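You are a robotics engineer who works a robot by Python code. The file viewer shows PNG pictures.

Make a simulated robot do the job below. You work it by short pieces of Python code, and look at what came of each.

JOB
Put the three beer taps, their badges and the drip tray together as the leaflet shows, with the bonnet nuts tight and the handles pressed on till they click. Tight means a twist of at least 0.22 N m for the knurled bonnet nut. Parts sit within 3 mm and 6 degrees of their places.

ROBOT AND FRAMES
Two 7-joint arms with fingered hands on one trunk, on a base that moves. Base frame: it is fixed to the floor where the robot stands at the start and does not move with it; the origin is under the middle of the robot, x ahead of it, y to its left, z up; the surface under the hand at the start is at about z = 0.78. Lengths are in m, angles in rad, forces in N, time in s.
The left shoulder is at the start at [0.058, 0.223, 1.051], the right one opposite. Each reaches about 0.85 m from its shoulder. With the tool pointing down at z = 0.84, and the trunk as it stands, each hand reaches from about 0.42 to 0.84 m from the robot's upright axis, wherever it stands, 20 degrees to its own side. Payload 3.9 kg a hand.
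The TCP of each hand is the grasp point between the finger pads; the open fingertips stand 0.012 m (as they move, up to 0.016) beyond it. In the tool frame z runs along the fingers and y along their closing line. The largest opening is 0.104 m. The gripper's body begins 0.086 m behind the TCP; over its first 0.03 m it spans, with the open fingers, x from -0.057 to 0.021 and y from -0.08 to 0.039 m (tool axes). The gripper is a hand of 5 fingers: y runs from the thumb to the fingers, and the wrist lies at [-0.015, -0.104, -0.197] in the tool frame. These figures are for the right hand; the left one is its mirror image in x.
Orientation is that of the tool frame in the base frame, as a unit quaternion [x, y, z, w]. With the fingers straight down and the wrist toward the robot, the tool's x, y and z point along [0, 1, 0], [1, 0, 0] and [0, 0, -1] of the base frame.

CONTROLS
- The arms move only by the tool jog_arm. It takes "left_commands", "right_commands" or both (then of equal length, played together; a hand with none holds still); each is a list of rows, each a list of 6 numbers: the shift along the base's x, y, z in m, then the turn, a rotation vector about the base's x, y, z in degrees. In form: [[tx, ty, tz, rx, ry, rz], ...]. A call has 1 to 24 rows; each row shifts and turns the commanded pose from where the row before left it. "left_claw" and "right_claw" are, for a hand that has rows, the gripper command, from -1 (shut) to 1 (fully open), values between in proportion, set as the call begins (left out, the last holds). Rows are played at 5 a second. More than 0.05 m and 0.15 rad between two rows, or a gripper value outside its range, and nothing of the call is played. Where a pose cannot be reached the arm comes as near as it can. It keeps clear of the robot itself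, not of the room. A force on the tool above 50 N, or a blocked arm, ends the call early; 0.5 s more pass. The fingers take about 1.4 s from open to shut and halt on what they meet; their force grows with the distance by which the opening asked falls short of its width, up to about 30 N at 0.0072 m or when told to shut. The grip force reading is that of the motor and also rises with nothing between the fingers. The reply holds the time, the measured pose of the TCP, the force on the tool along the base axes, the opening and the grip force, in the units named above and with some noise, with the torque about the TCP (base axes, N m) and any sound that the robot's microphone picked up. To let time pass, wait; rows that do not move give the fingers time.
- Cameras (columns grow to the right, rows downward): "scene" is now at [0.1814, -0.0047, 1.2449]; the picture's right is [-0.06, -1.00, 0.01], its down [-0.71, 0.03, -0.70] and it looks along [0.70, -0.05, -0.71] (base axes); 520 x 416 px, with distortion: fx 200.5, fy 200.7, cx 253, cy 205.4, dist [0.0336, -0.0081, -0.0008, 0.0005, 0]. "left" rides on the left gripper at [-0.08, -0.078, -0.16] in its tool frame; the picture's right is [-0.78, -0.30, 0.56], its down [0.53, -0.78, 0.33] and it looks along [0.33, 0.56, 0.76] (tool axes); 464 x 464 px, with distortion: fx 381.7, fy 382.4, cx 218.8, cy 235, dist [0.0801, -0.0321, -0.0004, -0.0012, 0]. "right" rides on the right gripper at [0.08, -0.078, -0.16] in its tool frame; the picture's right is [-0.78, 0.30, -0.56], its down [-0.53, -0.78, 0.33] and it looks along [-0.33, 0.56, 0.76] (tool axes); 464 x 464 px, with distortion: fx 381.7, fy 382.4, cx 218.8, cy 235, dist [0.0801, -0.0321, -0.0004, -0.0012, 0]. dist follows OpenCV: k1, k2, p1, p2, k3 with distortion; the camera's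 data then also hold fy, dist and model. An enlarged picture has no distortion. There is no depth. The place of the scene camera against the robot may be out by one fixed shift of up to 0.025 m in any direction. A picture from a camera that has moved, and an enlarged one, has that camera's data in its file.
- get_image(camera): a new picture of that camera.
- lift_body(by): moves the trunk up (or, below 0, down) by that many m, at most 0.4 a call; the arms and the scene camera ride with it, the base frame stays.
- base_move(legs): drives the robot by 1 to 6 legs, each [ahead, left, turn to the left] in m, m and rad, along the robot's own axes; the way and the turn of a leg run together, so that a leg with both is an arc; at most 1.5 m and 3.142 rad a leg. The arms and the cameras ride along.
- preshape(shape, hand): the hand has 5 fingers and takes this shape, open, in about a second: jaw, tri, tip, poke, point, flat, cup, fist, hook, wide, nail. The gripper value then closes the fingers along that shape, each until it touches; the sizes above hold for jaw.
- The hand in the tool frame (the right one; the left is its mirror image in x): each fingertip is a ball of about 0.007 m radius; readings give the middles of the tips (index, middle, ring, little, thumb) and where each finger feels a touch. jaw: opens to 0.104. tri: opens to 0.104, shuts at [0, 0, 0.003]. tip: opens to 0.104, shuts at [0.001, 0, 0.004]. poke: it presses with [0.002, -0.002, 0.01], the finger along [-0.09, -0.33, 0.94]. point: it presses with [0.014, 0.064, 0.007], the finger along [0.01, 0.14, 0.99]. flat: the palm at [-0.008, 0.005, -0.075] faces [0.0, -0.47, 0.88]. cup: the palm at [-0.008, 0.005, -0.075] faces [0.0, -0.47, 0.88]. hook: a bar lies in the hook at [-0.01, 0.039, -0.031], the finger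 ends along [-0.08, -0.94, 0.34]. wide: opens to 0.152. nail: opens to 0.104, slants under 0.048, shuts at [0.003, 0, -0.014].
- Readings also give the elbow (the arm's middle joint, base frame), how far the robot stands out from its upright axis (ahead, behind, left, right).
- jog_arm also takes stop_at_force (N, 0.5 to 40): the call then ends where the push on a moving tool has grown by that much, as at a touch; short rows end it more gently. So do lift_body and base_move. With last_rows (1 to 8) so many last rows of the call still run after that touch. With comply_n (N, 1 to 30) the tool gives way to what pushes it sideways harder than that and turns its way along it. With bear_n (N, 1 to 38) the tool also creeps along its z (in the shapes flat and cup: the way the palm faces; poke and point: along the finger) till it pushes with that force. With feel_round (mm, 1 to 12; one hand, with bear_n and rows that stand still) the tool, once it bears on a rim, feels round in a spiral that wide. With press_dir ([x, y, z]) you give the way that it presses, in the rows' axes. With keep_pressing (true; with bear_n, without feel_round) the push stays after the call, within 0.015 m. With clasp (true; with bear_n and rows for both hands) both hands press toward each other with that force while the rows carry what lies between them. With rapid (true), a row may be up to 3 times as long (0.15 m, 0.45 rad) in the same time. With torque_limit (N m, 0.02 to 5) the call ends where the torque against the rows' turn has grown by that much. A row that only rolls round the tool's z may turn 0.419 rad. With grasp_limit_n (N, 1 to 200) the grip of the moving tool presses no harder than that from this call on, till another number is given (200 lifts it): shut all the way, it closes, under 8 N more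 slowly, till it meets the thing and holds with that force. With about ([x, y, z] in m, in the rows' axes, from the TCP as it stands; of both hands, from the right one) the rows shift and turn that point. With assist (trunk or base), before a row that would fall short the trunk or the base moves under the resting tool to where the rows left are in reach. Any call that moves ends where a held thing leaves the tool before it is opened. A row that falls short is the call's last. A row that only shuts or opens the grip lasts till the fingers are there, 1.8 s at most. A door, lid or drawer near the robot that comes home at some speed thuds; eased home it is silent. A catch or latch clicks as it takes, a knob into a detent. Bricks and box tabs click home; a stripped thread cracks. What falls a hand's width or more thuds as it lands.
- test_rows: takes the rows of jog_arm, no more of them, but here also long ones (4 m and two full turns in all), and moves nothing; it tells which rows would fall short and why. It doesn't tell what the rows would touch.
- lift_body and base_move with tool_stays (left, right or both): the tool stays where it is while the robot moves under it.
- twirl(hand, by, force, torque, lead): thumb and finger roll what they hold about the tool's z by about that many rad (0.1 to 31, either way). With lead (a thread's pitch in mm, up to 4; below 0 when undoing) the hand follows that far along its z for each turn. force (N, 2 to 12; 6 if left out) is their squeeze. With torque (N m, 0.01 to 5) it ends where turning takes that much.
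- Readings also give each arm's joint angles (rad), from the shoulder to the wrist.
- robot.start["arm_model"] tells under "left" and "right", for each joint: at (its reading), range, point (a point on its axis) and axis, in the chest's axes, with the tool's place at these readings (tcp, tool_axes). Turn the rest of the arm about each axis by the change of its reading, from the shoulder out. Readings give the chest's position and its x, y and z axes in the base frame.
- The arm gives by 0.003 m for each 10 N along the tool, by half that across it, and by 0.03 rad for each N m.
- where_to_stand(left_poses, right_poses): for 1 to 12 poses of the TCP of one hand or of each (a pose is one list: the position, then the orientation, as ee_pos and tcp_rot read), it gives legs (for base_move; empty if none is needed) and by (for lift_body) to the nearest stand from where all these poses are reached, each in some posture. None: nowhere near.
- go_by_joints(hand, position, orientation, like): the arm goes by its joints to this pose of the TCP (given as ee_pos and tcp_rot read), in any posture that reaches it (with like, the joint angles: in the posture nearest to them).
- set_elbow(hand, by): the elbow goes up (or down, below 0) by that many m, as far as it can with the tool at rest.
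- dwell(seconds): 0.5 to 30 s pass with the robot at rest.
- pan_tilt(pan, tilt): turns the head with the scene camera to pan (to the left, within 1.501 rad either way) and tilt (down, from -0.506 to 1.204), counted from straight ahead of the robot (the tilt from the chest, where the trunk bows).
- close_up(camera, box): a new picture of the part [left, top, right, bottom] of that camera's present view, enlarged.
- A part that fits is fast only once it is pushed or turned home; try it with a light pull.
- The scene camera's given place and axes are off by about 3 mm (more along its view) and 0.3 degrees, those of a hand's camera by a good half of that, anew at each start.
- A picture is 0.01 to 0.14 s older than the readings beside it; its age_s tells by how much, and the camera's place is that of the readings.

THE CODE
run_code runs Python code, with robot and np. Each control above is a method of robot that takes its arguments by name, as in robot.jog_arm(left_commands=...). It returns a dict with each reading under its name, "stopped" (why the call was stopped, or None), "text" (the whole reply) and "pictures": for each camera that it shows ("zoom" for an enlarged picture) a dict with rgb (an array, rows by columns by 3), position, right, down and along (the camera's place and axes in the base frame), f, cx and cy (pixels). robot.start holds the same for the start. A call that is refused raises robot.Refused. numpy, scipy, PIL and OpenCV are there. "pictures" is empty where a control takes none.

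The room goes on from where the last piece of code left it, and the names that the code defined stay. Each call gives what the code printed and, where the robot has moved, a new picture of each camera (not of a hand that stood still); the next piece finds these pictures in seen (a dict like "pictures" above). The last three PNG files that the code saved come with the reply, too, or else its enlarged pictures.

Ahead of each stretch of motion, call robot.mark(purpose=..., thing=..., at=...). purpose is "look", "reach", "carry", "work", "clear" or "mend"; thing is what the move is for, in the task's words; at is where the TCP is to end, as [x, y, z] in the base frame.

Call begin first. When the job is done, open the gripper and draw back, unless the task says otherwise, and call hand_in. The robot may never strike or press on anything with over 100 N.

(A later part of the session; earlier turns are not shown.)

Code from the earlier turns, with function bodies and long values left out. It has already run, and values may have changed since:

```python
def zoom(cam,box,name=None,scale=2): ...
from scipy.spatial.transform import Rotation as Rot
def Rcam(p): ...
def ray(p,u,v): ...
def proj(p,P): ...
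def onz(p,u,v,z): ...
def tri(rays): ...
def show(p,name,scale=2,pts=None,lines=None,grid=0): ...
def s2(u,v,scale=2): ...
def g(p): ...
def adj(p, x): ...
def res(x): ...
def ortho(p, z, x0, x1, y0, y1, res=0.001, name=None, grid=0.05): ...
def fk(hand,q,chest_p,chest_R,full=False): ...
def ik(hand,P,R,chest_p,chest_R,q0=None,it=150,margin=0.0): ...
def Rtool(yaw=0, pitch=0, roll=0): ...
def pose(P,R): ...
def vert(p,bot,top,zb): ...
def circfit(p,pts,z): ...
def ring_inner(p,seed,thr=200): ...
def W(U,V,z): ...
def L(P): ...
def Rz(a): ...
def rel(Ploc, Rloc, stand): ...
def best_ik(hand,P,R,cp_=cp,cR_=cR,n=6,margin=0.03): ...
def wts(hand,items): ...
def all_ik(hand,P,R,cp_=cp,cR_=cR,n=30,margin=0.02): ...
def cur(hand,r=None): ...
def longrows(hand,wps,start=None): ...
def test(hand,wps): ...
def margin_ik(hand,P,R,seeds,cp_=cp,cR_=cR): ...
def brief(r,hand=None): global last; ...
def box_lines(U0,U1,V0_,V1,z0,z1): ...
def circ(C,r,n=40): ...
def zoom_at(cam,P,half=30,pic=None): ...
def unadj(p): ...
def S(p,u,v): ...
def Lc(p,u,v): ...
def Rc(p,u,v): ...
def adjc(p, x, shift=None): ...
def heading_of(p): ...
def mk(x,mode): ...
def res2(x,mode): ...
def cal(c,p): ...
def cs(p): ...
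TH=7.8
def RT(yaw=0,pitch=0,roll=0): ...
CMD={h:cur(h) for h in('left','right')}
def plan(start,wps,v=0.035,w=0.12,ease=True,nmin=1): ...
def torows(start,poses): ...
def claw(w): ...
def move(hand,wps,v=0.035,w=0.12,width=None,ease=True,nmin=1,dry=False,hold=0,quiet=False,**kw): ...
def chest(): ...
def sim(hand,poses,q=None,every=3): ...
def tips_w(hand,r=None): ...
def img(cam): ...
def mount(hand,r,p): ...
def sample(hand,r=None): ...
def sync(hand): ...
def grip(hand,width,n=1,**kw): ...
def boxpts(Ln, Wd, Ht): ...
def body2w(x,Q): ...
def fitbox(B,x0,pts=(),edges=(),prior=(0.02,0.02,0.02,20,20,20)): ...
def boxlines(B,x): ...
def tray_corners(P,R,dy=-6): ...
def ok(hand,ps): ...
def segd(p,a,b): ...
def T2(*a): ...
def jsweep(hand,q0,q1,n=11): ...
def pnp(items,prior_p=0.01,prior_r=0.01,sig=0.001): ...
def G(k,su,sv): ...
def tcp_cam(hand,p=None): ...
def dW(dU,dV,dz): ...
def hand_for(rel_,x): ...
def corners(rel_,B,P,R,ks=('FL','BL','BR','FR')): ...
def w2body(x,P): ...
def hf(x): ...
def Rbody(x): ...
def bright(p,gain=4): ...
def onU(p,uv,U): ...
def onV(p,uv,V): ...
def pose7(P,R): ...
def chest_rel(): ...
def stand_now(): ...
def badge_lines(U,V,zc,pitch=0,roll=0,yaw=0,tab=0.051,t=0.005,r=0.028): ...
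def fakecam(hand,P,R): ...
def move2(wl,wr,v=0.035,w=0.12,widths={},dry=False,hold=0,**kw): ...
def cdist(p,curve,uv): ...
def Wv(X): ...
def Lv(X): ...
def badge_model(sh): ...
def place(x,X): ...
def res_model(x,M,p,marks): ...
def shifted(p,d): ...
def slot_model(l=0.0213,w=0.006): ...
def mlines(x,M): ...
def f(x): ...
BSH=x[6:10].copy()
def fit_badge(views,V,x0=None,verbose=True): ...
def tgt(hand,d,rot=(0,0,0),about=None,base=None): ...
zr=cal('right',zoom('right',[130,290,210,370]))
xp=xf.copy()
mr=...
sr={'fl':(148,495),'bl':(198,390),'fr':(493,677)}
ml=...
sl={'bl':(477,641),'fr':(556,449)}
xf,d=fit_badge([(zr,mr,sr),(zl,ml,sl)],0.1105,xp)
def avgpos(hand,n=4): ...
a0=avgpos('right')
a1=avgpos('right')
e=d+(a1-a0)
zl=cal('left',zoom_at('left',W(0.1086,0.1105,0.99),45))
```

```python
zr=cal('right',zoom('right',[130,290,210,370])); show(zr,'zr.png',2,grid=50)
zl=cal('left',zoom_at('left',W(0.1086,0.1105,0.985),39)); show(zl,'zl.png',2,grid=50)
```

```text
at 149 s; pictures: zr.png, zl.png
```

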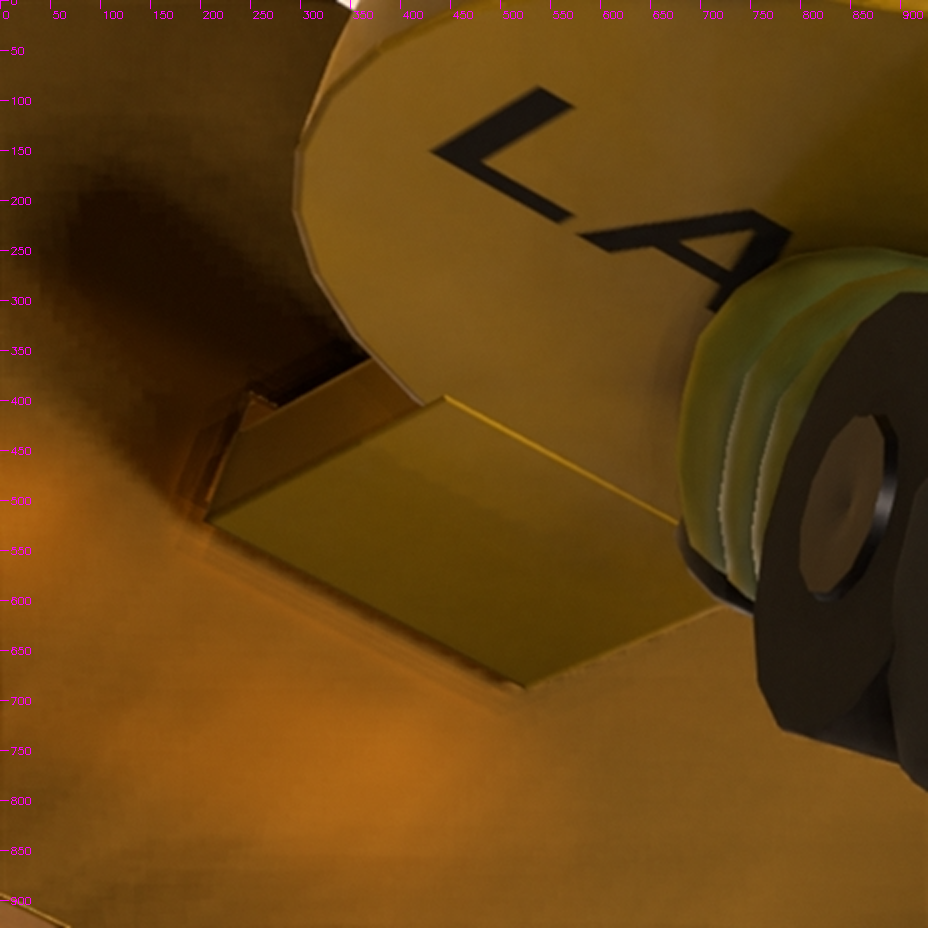

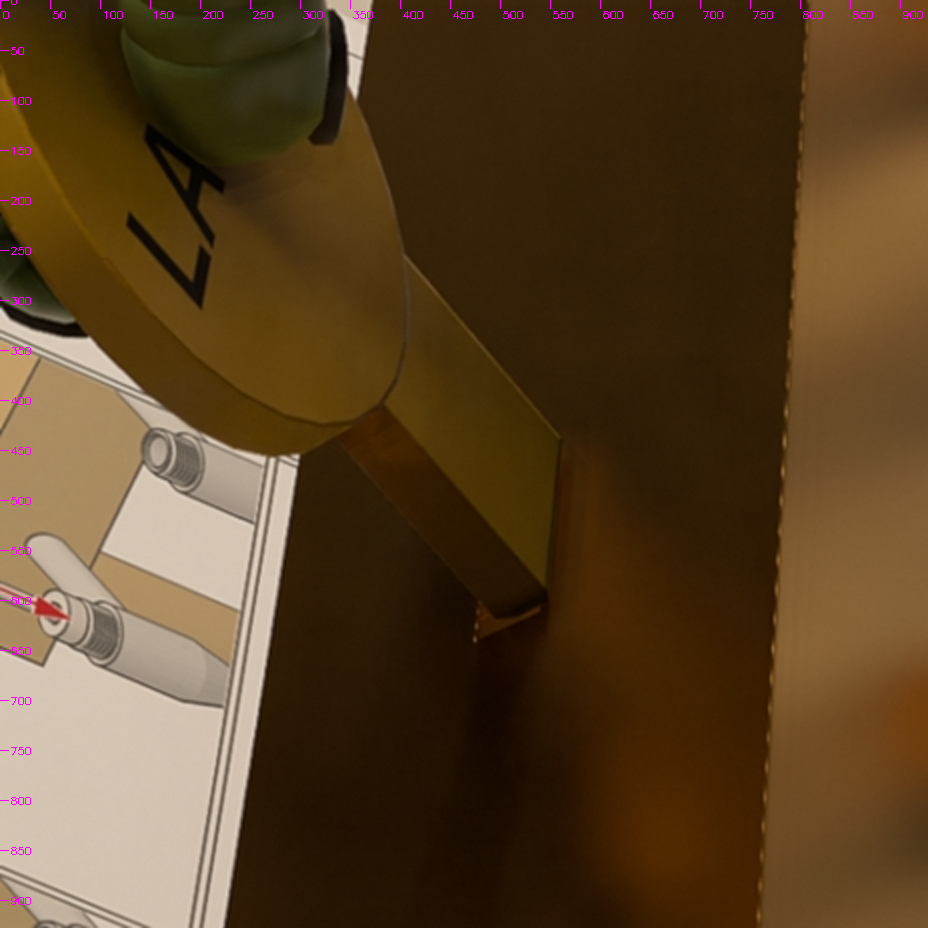

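```python
mr={'fl':(206,520),'bl':(240,432),'fr':(526,687),'fre':[(720,605)],'fle':[(423,405)],'ble':[(372,358)],'fc':[(295,210),(313,272),(360,345),(423,405),(332,92),(925,25)]}
sr={'bl':(248,392)}
ml={'fl':(547,596),'bl':(496,617),'fr':(561,438),'fle':[(385,405)],'ble':[(337,437)],'fre':[(405,257)],'fc':[(325,423),(260,400),(100,222),(400,230),(408,310)],'bc':[(275,455),(150,392)]}
sl={'bl':(475,641)}
xf,d=fit_badge([(zr,mr,sr),(zl,ml,sl)],0.1105,xf)
```

```text
tab-slot mm [-1.97  1.09  1.59] rot deg (U,V,z) [0.44 2.93 1.11] slot [0.1071 0.1102 0.9771] -0.0 cam shifts [-0.0016 -0.0023 -0.0022] rms 2.58
at 149 s; pictures: f0.png, f1.png
```

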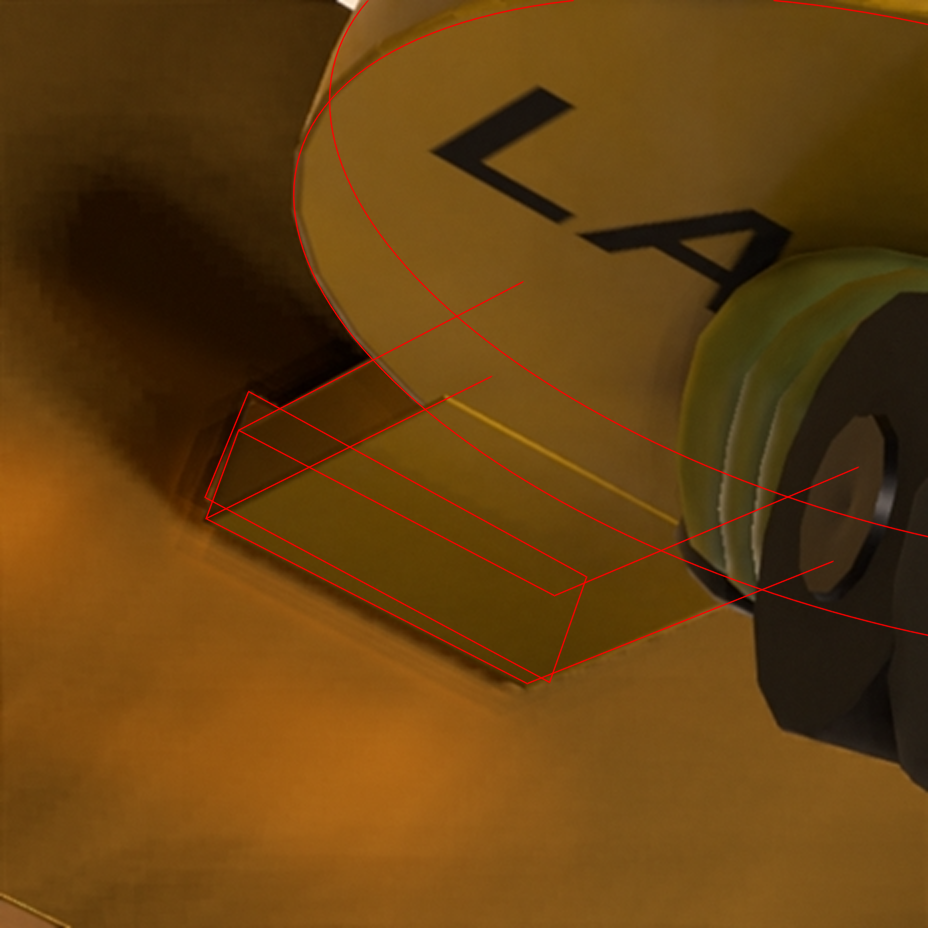

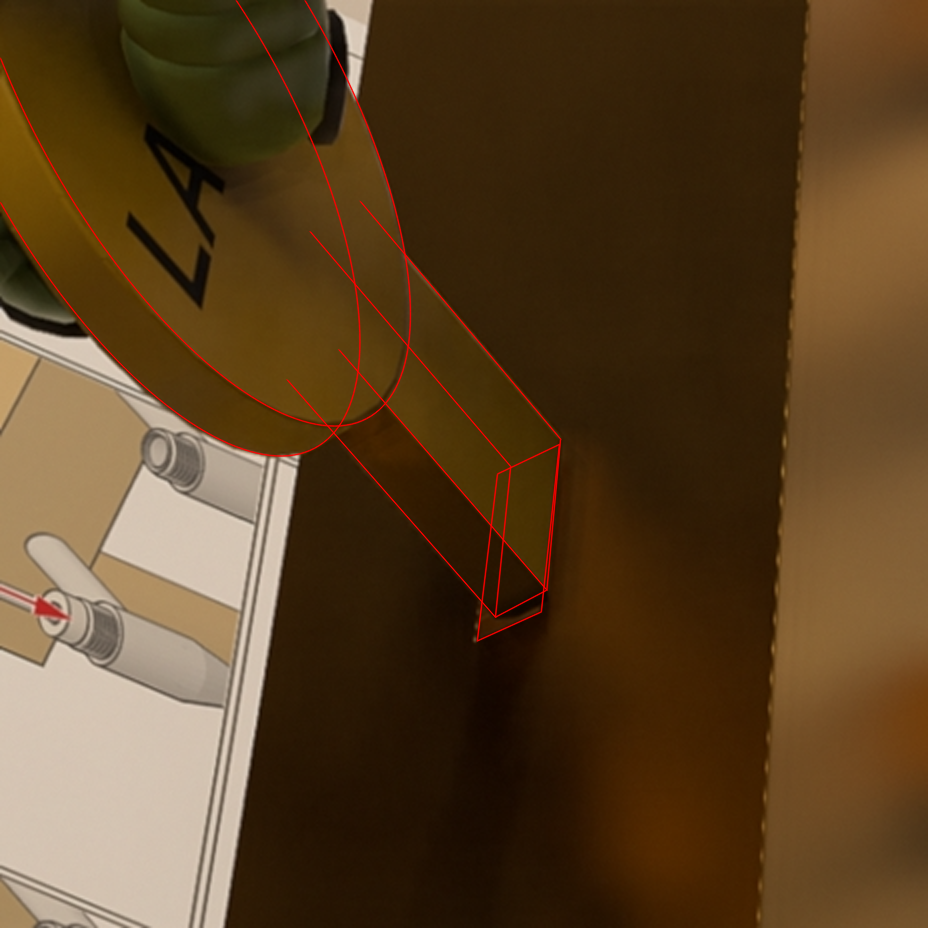

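```python
def campose(hand):
    p=img(hand); return np.array(p['position']),Rcam(p).T
def attach(hand,x):
    c,Rc=campose(hand); P=Wv(x[:3])[0]; R=Rz(TH)@Rot.from_rotvec(x[3:6]).as_matrix()
    return Rc.T@(P-c),Rc.T@R
def held(hand,att):
    c,Rc=campose(hand); return np.r_[Lv(c+Rc@att[0])[0],Rot.from_matrix(Rz(-TH)@Rc@att[1]).as_rotvec()]
def tabc(x): return Lv(place(x,np.array([[0,0,-BSH[2]]])))[0]
ATT=attach('right',xf); t0=tabc(held('right',ATT))
r=move('right',[tgt('right',(0.0,-0.0008,0.0006),(0,-2.0,-0.6))],v=0.004,w=0.02,hold=1)
xh=held('right',ATT); print('tab moved',(tabc(xh)-t0)*1000,'offset',(tabc(xh)-xf[6:9])*1000,np.degrees(xh[3:6]))
zr=cal('right',zoom('right',[130,290,210,370])); show(zr,'zr.png',2,grid=50)
zl=cal('left',zoom_at('left',W(0.1086,0.1105,0.985),39)); show(zl,'zl.png',2,grid=50)
```

```text
t=150.1 stop=None
 right UVz=[0.1114 0.1116 1.031 ] zaxis=[ 0.088 -0.004 -0.996] yaw=-0.8 F=[-0.1  0.  -0.5] T=[ 0.01 -0.03  0.01] w=0.0012 gf=9.7 q=[ 1.75 -0.25 -1.63  1.63  1.02 -1.7   1.88]
  | right_touch: [[0.0079, 0.0008, 0.0045], [-0.0089, 0.0015, 0.003], -, -, [-0.0002, -0.0036, 0.0026]]
  | right joints allow a turn about the tool's z of: [0.349, -2.967]
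  meas-cmd [ 0.0011 -0.0012  0.    ] 0.41
tab moved [ 3.4196 -1.9519 -0.1698] offset [ 1.4504 -0.8658  1.4238] [0.4051 1.0994 0.2565]
at 150 s; pictures: scene, zr.png, zl.png
```

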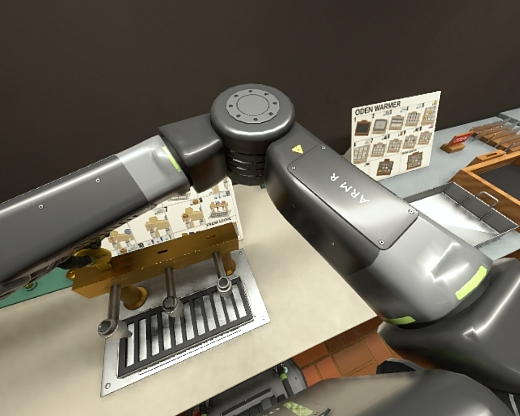

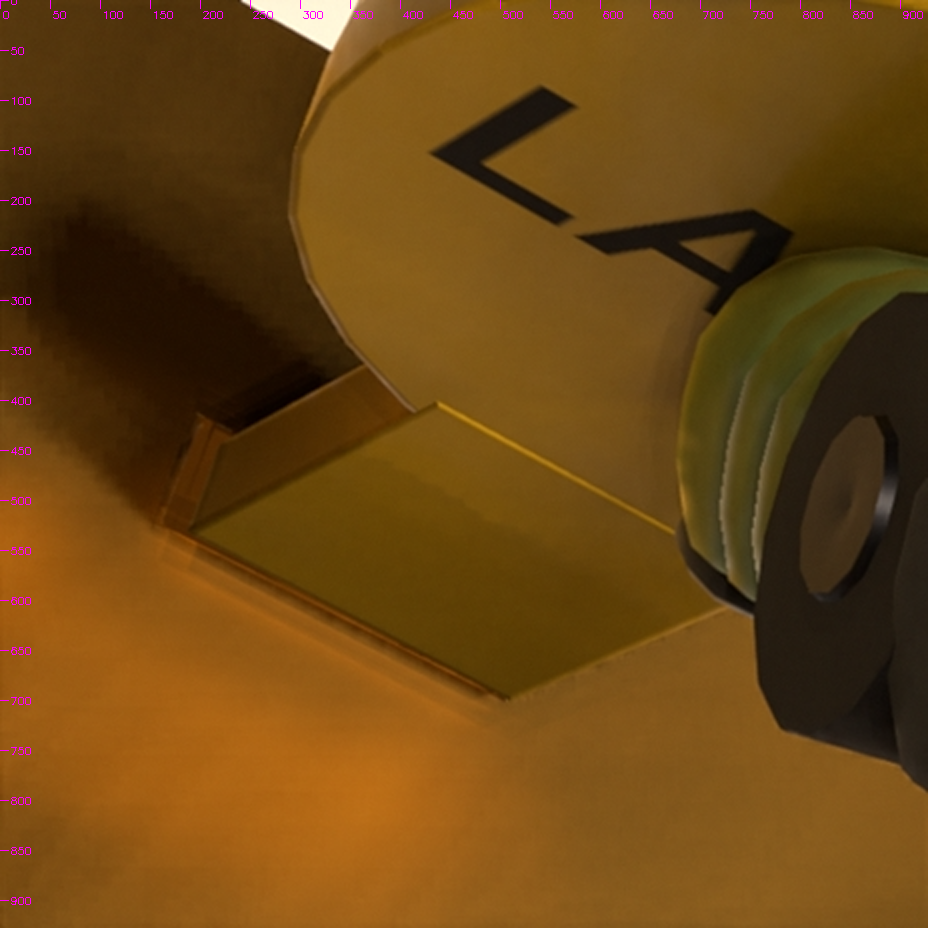

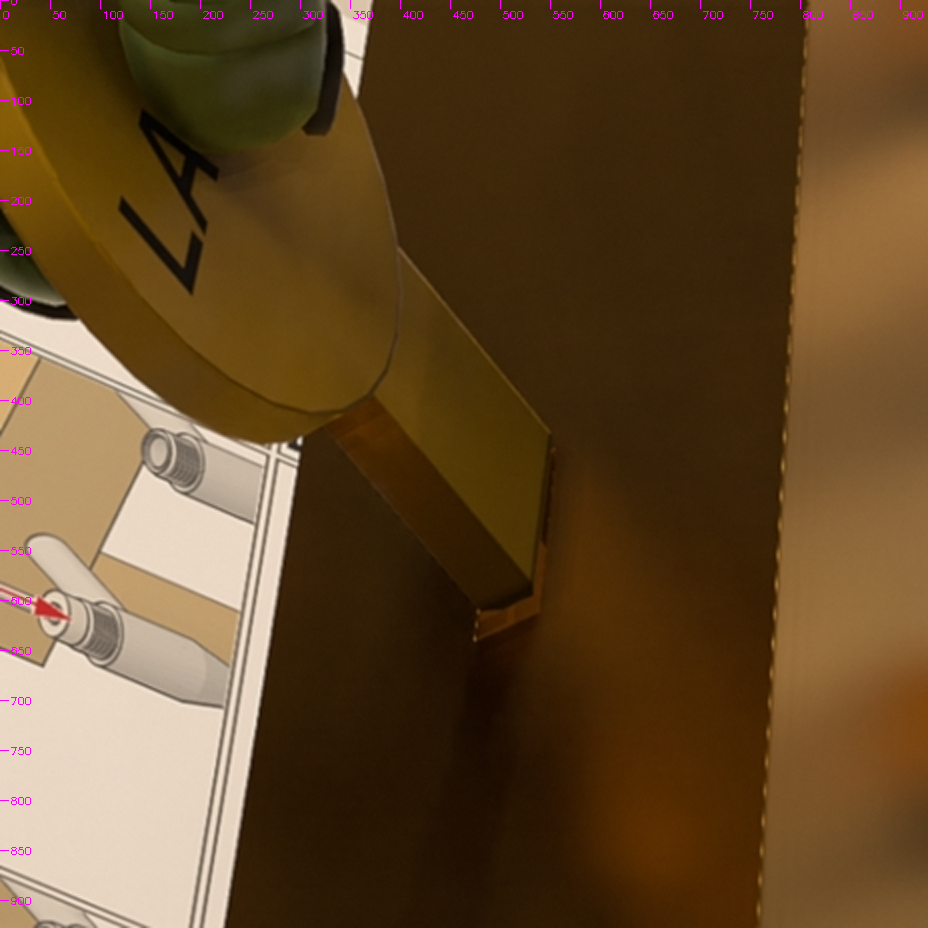

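```python
mr={'fl':(192,530),'bl':(226,441),'fr':(510,699),'fre':[(720,608)],'fle':[(415,412)],'ble':[(363,364)],'fc':[(290,215),(310,283),(352,350),(415,412),(330,93),(925,25)]}
sr={'bl':(203,414),'fl':(157,524)}
ml={'fl':(533,590),'bl':(482,610),'fr':(550,434),'fle':[(374,395)],'ble':[(325,425)],'fre':[(398,247)],'fc':[(315,413),(255,392),(100,222),(392,215),(401,290)],'bc':[(265,444),(150,388)]}
sl={'bl':(475,641),'fl':(541,614),'fr':(557,449)}
xf,d=fit_badge([(zr,mr,sr),(zl,ml,sl)],0.1105,xf)
```

```text
tab-slot mm [-1.05  0.04  2.16] rot deg (U,V,z) [0.98 1.9  0.25] slot [0.109  0.1096 0.9758] 0.2 cam shifts [-0.0007 -0.0011 -0.0024] rms 2.41
at 150 s; pictures: f0.png, f1.png
```

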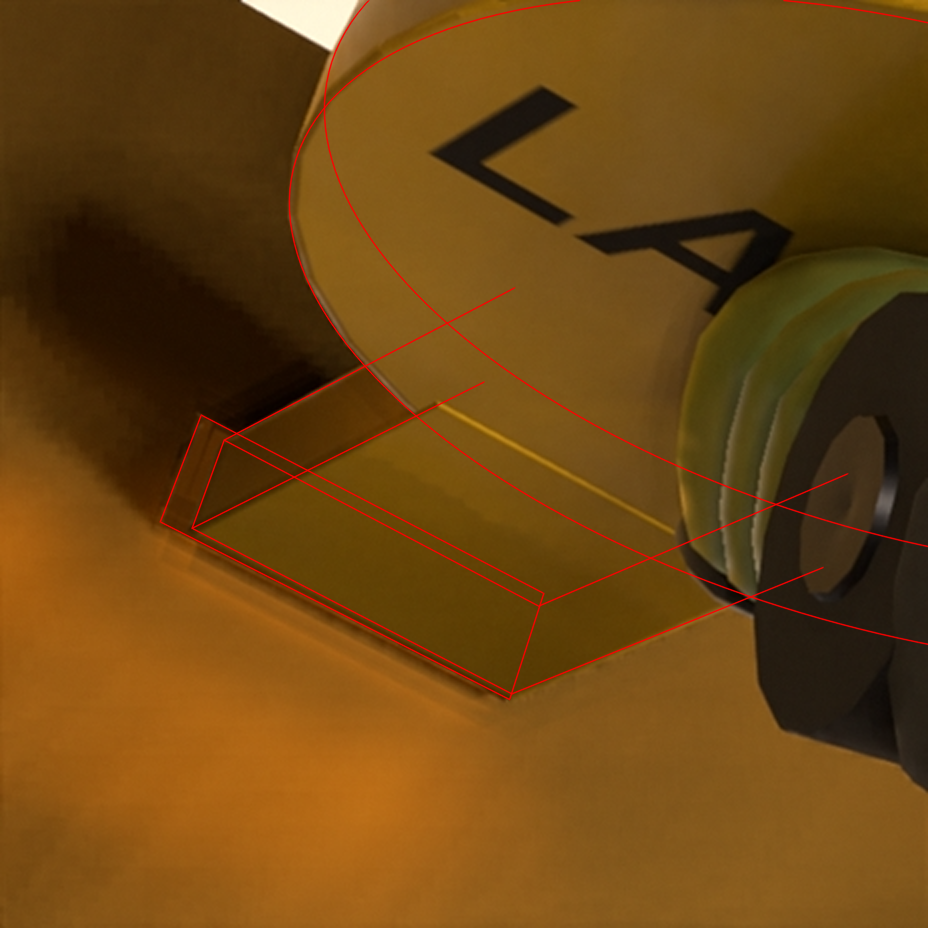

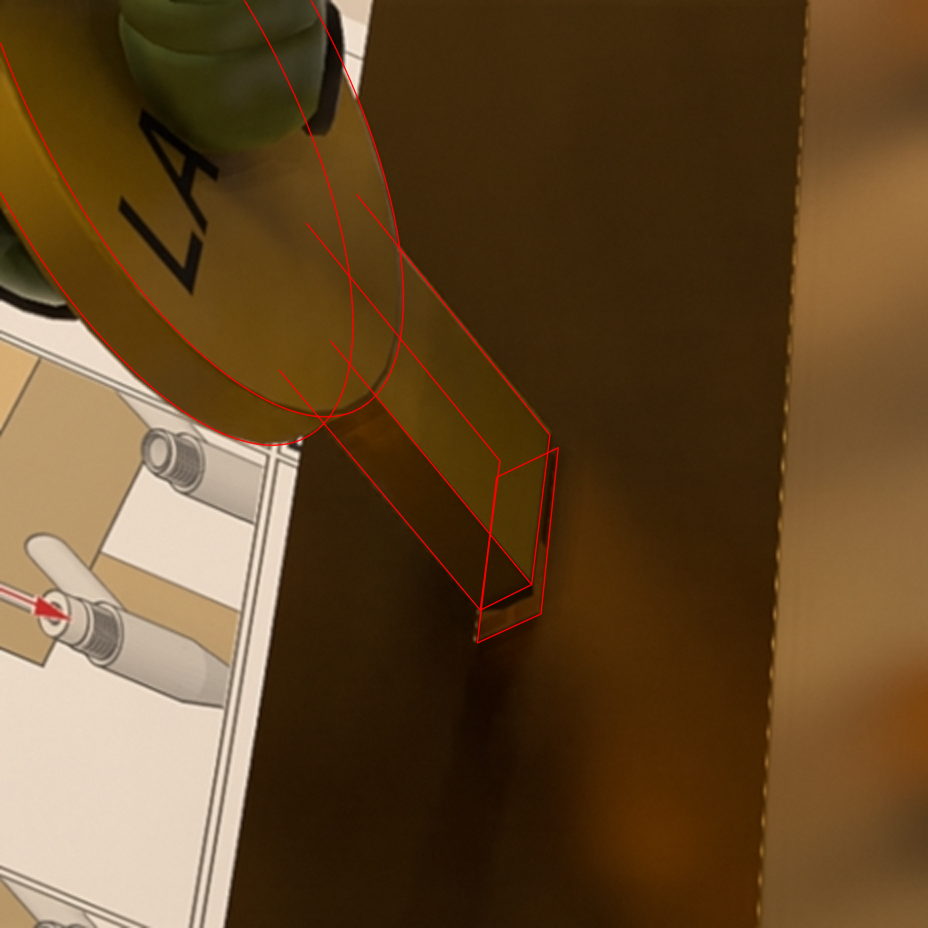

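```python
zs=cs(zoom_at('scene',W(0.1086,0.1105,0.992),17)); 
zs2={**zs,'rgb':np.clip(zs['rgb'].astype(float)*1.8,0,255)}
show(zs2,'zs.png',2,grid=50)
```

```text
at 150 s; pictures: zs.png
```

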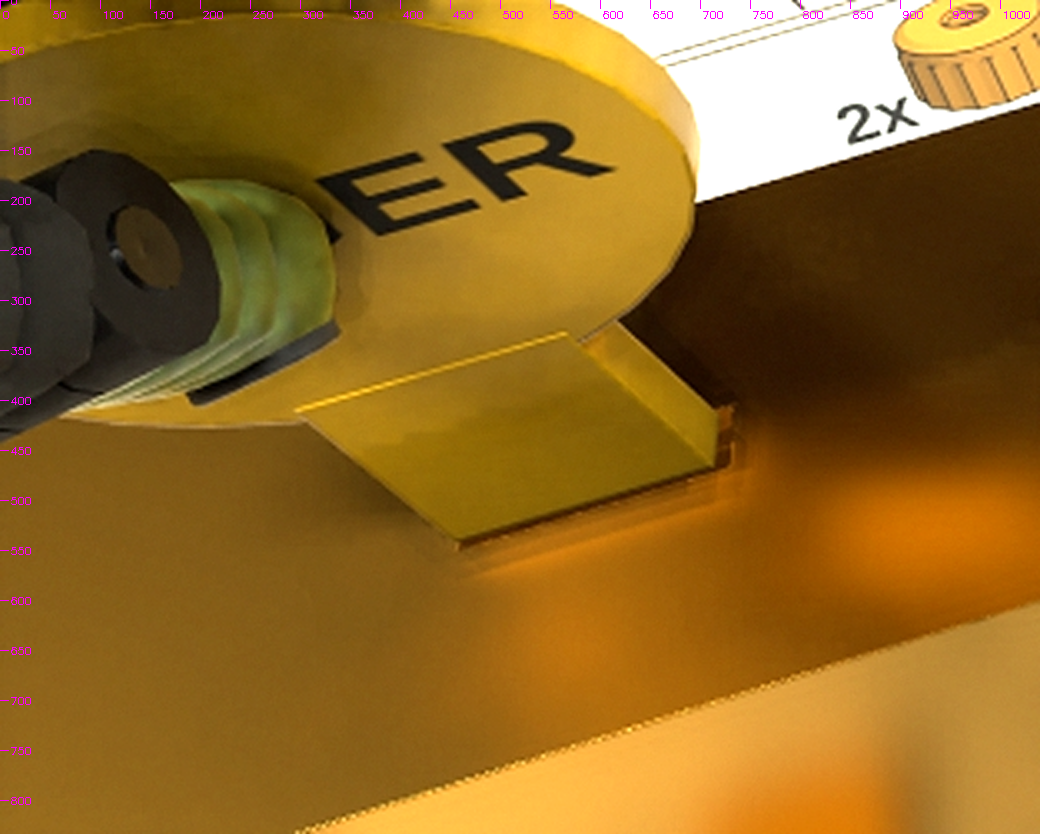

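```python
ms={'fl':(457,541),'fr':(715,464),'br':(718,411),'fle':[(310,420)],'fre':[(580,342)],'bre':[(617,322)],'fc':[(693,200),(660,285),(580,342),(200,428),(100,421),(300,13),(500,33),(620,82)]}
ss={'fl':(461,550),'fr':(731,466),'br':(734,405)}
xf,d=fit_badge([(zr,mr,sr),(zl,ml,sl),(zs2,ms,ss)],0.1105,np.r_[xf,0,0,0])
```

```text
tab-slot mm [-0.87 -0.23  1.85] rot deg (U,V,z) [1.   2.13 0.48] slot [0.1089 0.1097 0.9758] 0.03 cam shifts [-0.0005 -0.0015 -0.0028 -0.0003 -0.0016 -0.0024] rms 2.53
at 150 s; pictures: f0.png, f1.png, f2.png
```

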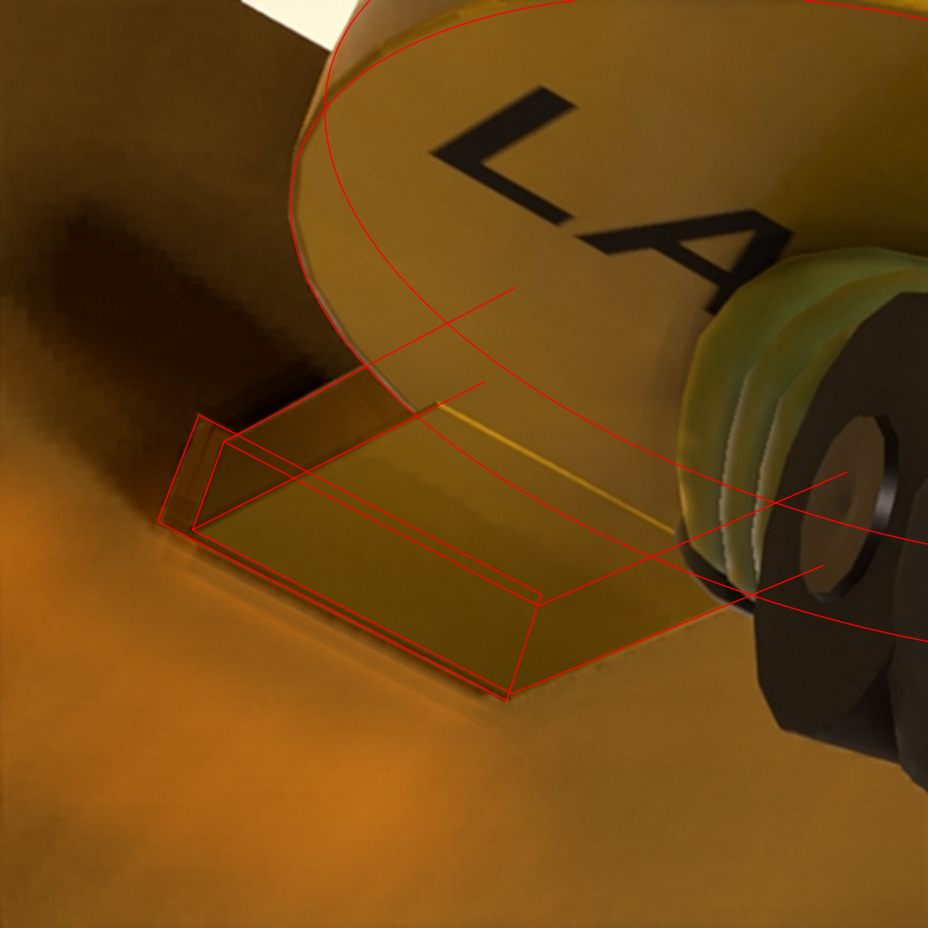

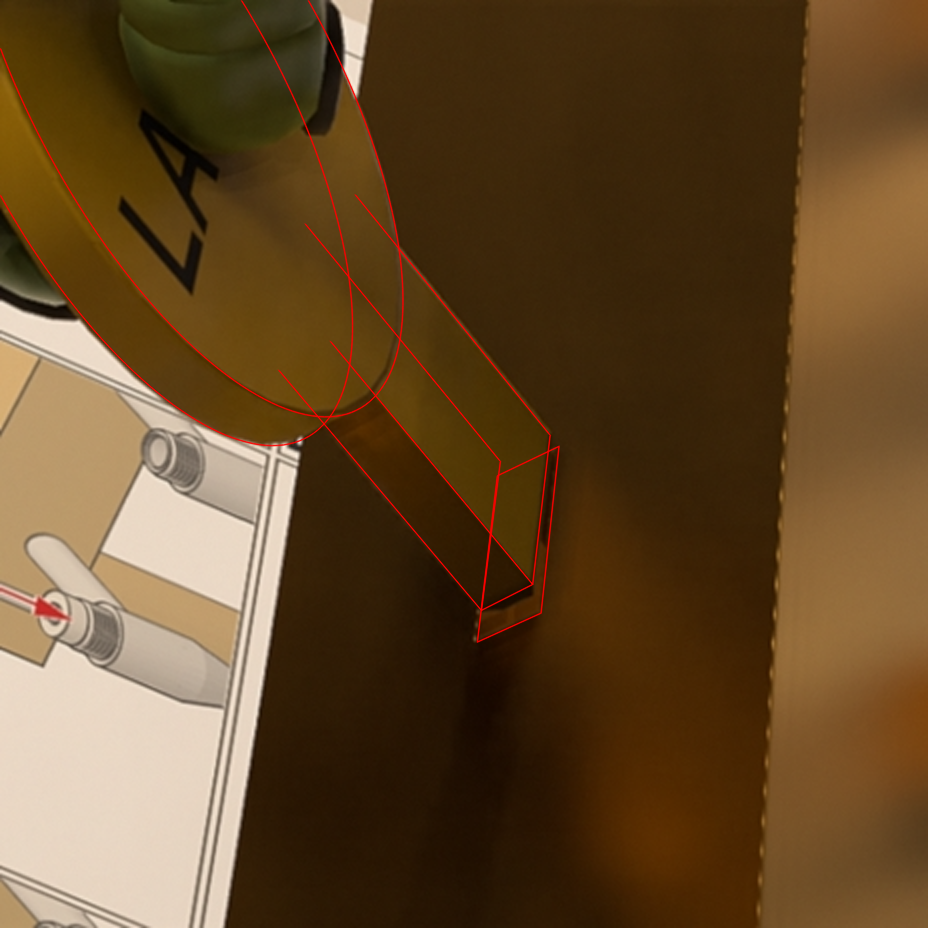

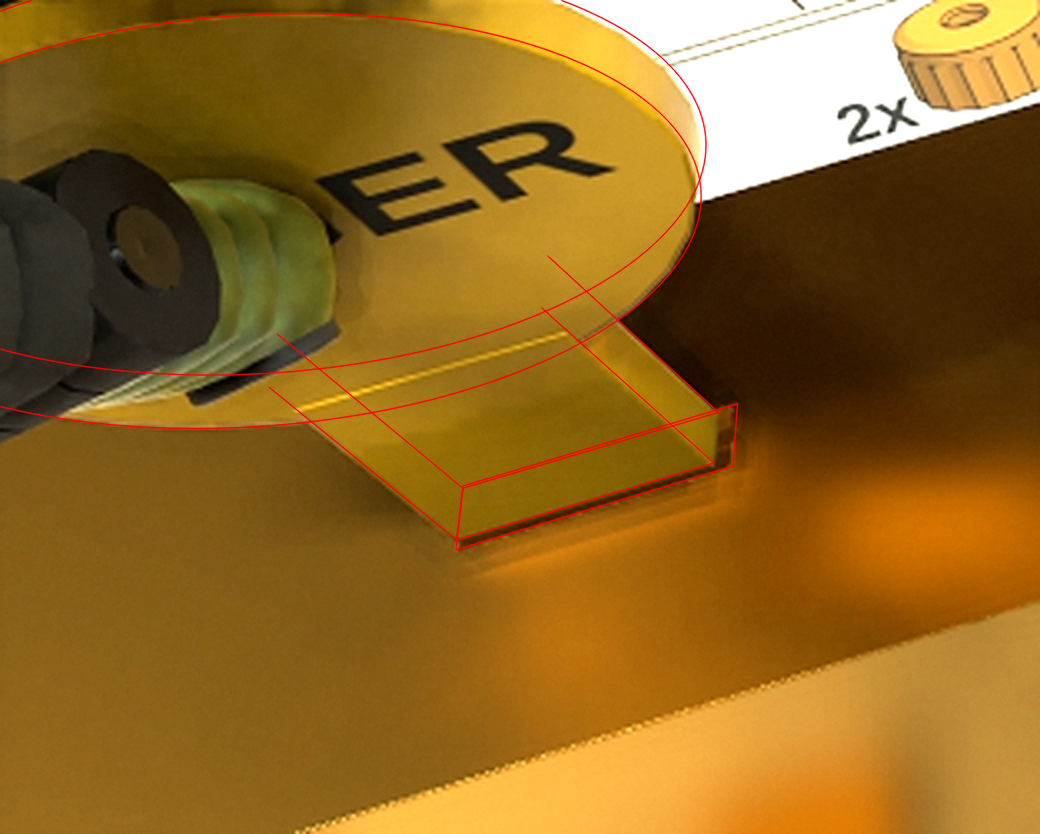

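```python
ATT=attach('right',xf); t0=tabc(held('right',ATT))
r=move('right',[tgt('right',(0.0009,0.0002,-0.0006))],v=0.004,hold=1,quiet=True)
e=d+tabc(held('right',ATT))-t0; print('offset',e*1000)
r=move('right',[tgt('right',(-0.5*e[0],-0.5*e[1],-0.008))],v=0.002,stop_at_force=3)
e=d+tabc(held('right',ATT))-t0; print('offset',e*1000)
def gain(p,g=1.8): return {**p,'rgb':np.clip(p['rgb'].astype(float)*g,0,255)}
zs=gain(cs(zoom_at('scene',W(0.1086,0.1105,0.992),17))); show(zs,'zs.png',2,grid=50)
zl=gain(cal('left',zoom_at('left',W(0.1086,0.1105,0.985),39))); show(zl,'zl.png',2,grid=50)
```

```text
offset [-0.771  -0.1803  1.6977]
t=152.2 stop=None
 right UVz=[0.1117 0.1116 1.0232] zaxis=[ 0.089 -0.002 -0.996] yaw=-0.8 F=[ 0.6 -0.2 -0.6] T=[-0.02  0.03  0.01] w=0.0011 gf=10.0 q=[ 1.74 -0.26 -1.64  1.63  1.01 -1.69  1.88]
  | right_touch: [[0.0076, 0.0005, 0.0039], [-0.0093, 0.001, 0.0029], -, -, [0.0005, -0.0042, 0.0025]]
  | right joints allow a turn about the tool's z of: [0.349, -2.967]
  meas-cmd [ 0.0002 -0.0015  0.0008] 0.32
offset [-0.8202  1.7208 -5.4403]
at 152 s; pictures: scene, right, zs.png, zl.png
```

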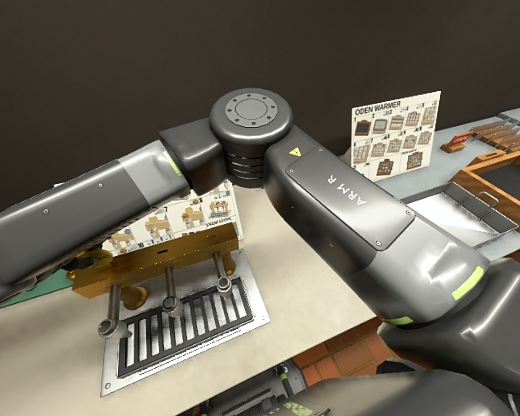

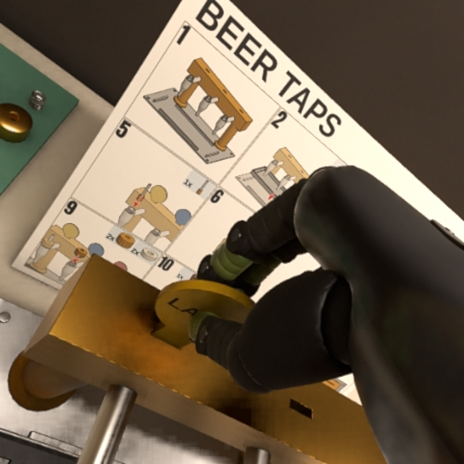

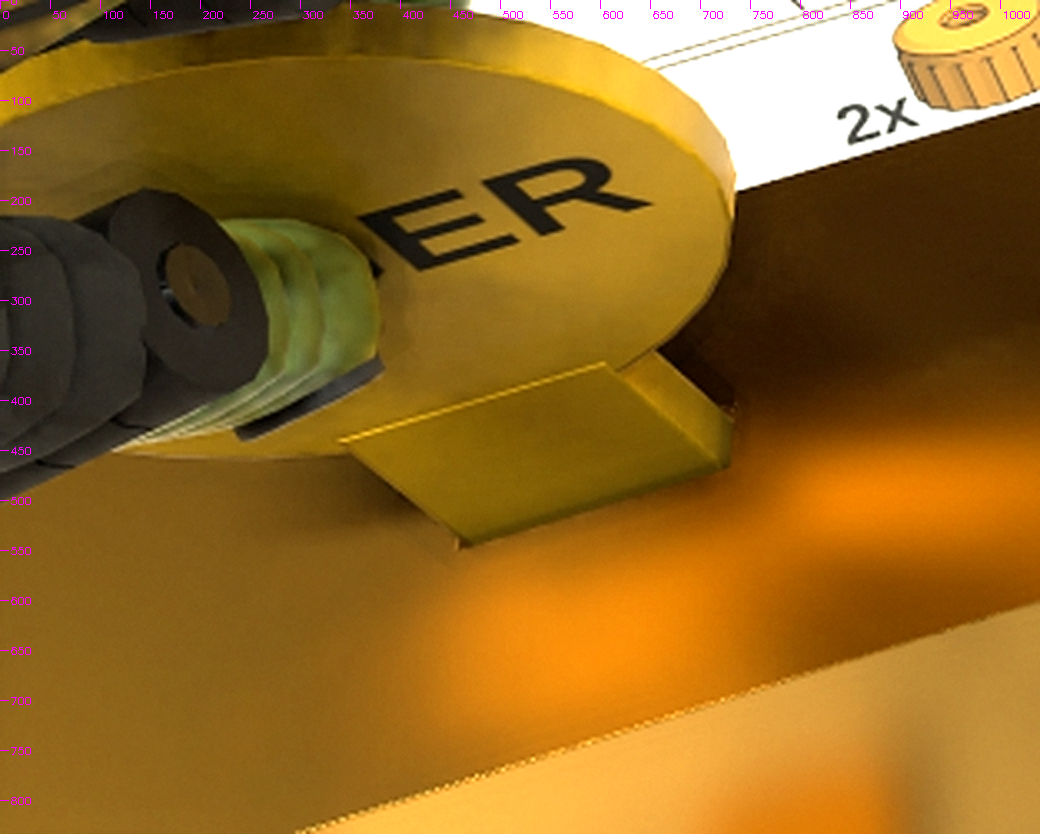

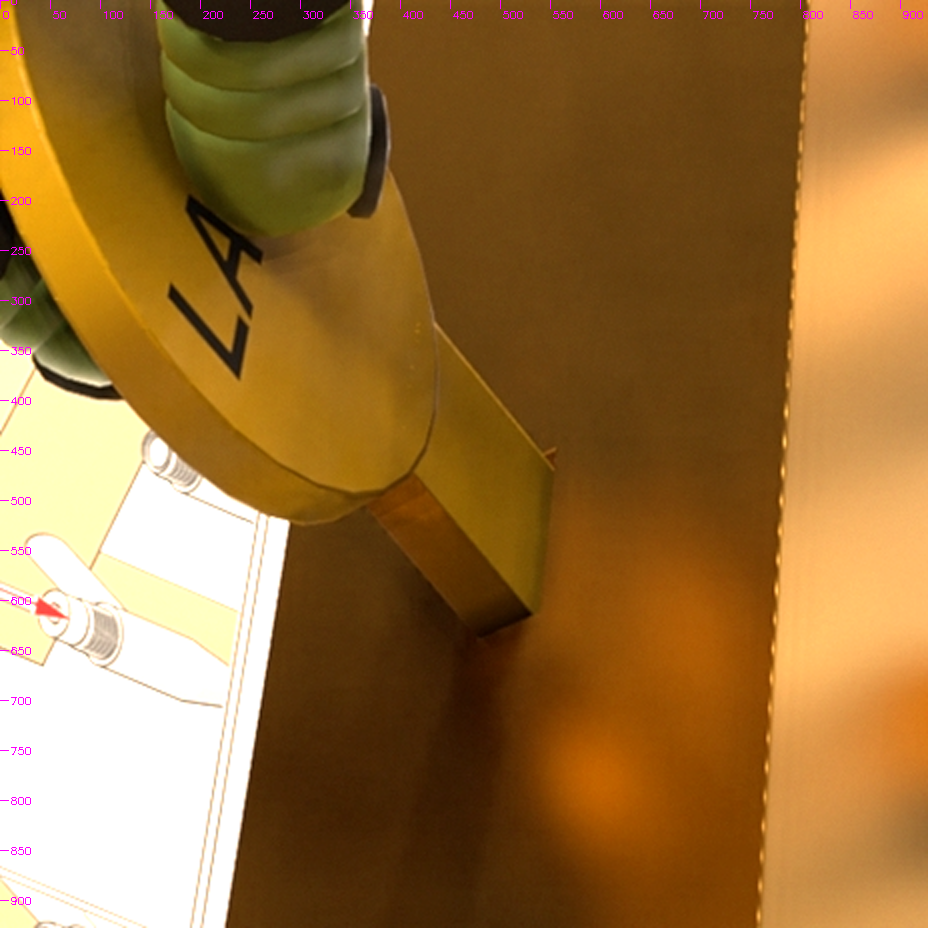

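```python
z0_=avgpos('right',1)
r=move('right',[tgt('right',(-0.0005,-0.0003,-0.019))],v=0.003,stop_at_force=5)
print((avgpos('right',1)-z0_)*1000)
zs=gain(cs(zoom_at('scene',W(0.1086,0.1105,0.992),20))); show(zs,'zs.png',2,grid=50)
zl=gain(cal('left',zoom_at('left',W(0.1086,0.1105,0.995),50))); show(zl,'zl.png',2,grid=50)
```

```text
t=154.0 stop=stopped in row 7 (right hand): the force on the tool changed by as much as was asked; the commanded pose now lies on the row's line, as far along as the tool got
 right UVz=[0.1136 0.112  1.014 ] zaxis=[ 0.089 -0.002 -0.996] yaw=-0.8 F=[0.2 0.1 1.9] T=[ 0.01 -0.02  0.  ] w=0.0012 gf=10.1 q=[ 1.68 -0.25 -1.63  1.63  0.95 -1.72  1.87]
  | right_touch: [[0.0086, 0.0013, 0.0044], [-0.009, 0.0015, 0.0031], -, -, [-0.0007, -0.004, 0.003]]
  | right joints allow a turn about the tool's z of: [0.524, -2.967]
  | stopped in row 7 (right hand): the force on the tool changed by as much as was asked; the commanded pose now lies on the row's line, as far along as the tool got
  meas-cmd [0. 0. 0.] 0.0
[-0.1689 -1.3468 -9.1659]
at 154 s; pictures: scene, right, zs.png, zl.png
```

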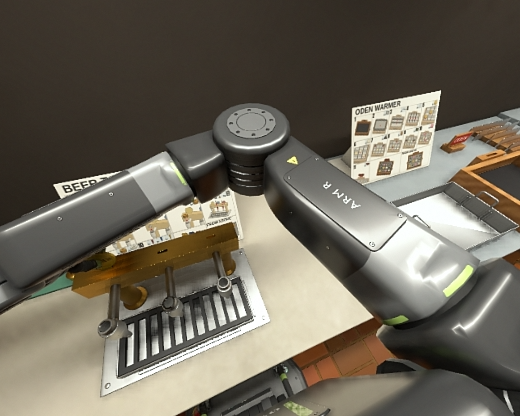

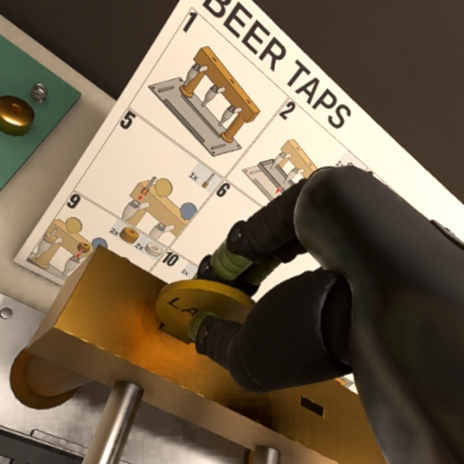

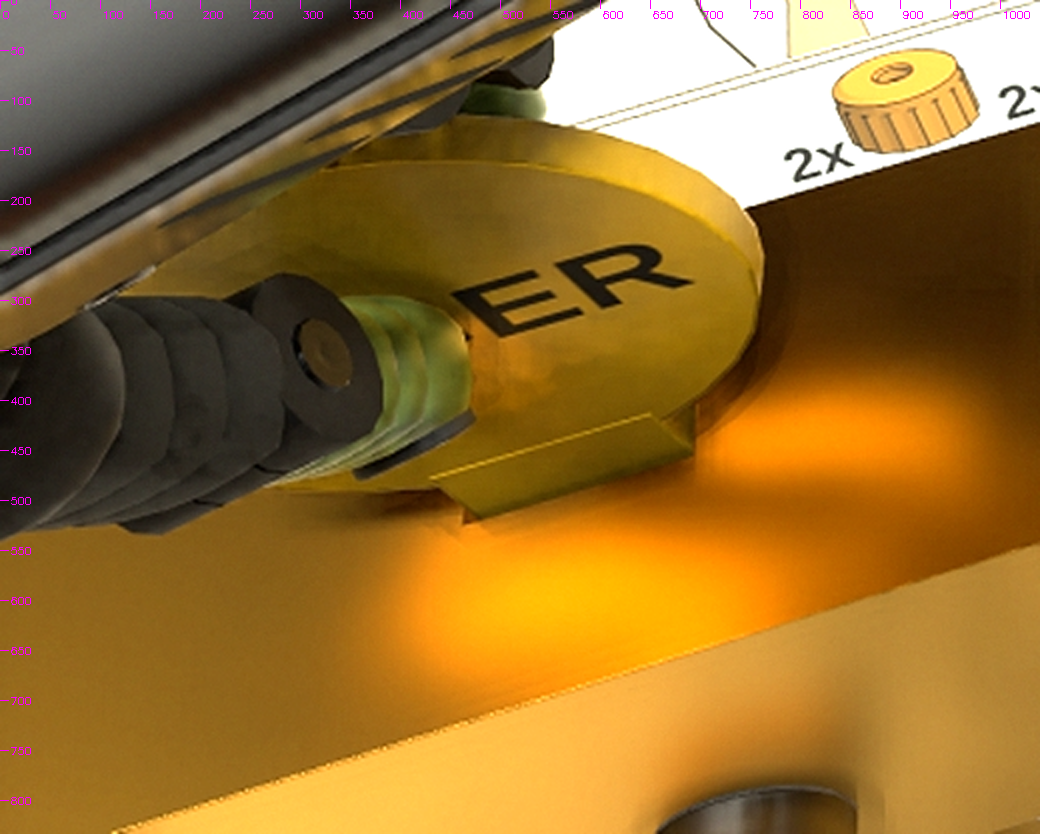

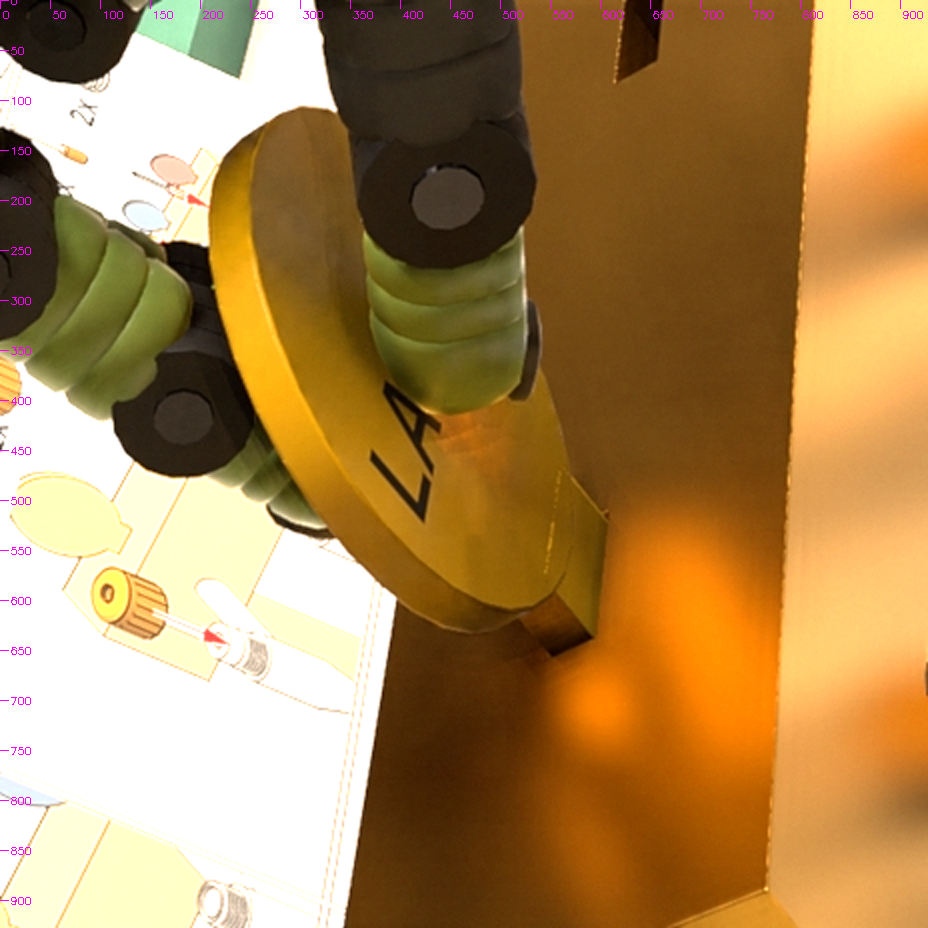

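```python
z1_=avgpos('right',1)
robot.mark(purpose='work',thing='yellow badge',at=W(0.1086,0.1105,1.012).tolist())
r=brief(robot.jog_arm(right_commands=[[0]*6]*5,bear_n=7,press_dir=[0,0,-1]),'right'); sync('right')
print((avgpos('right',1)-z1_)*1000, r['right_fingertips'])
zl2=gain(cal('left',zoom_at('left',W(0.1086,0.1105,0.995),50))); show(zl2,'zl.png',2,grid=50)
```

```text
t=155.5 stop=None
 right UVz=[0.1108 0.111  1.0134] zaxis=[ 0.092  0.    -0.996] yaw=-0.8 F=[1.6 1.6 7.7] T=[ 0.    0.02 -0.01] w=0.0011 gf=10.1 q=[ 1.68 -0.25 -1.63  1.64  0.95 -1.72  1.88]
  | left_mean force: [-0.02, -0.02, -0.12]
  | right_mean force: [-0.34, 0.91, 5.24]
  | right_touch: [[0.0095, 0.0002, 0.0027], [-0.0086, 0.0013, 0.0023], -, -, [0.0004, -0.0052, 0.0028]]
  | right joints allow a turn about the tool's z of: [0.524, -2.967]
[-0.5134 -0.0798 -3.036 ] [[0.0094, 0.0052, 0.004], [-0.0084, 0.0047, 0.0047], [-0.0251, -0.0038, -0.0656], [-0.0366, -0.0046, -0.0707], [0.0, -0.0093, 0.0027]]
at 155 s; pictures: scene, zl.png
```

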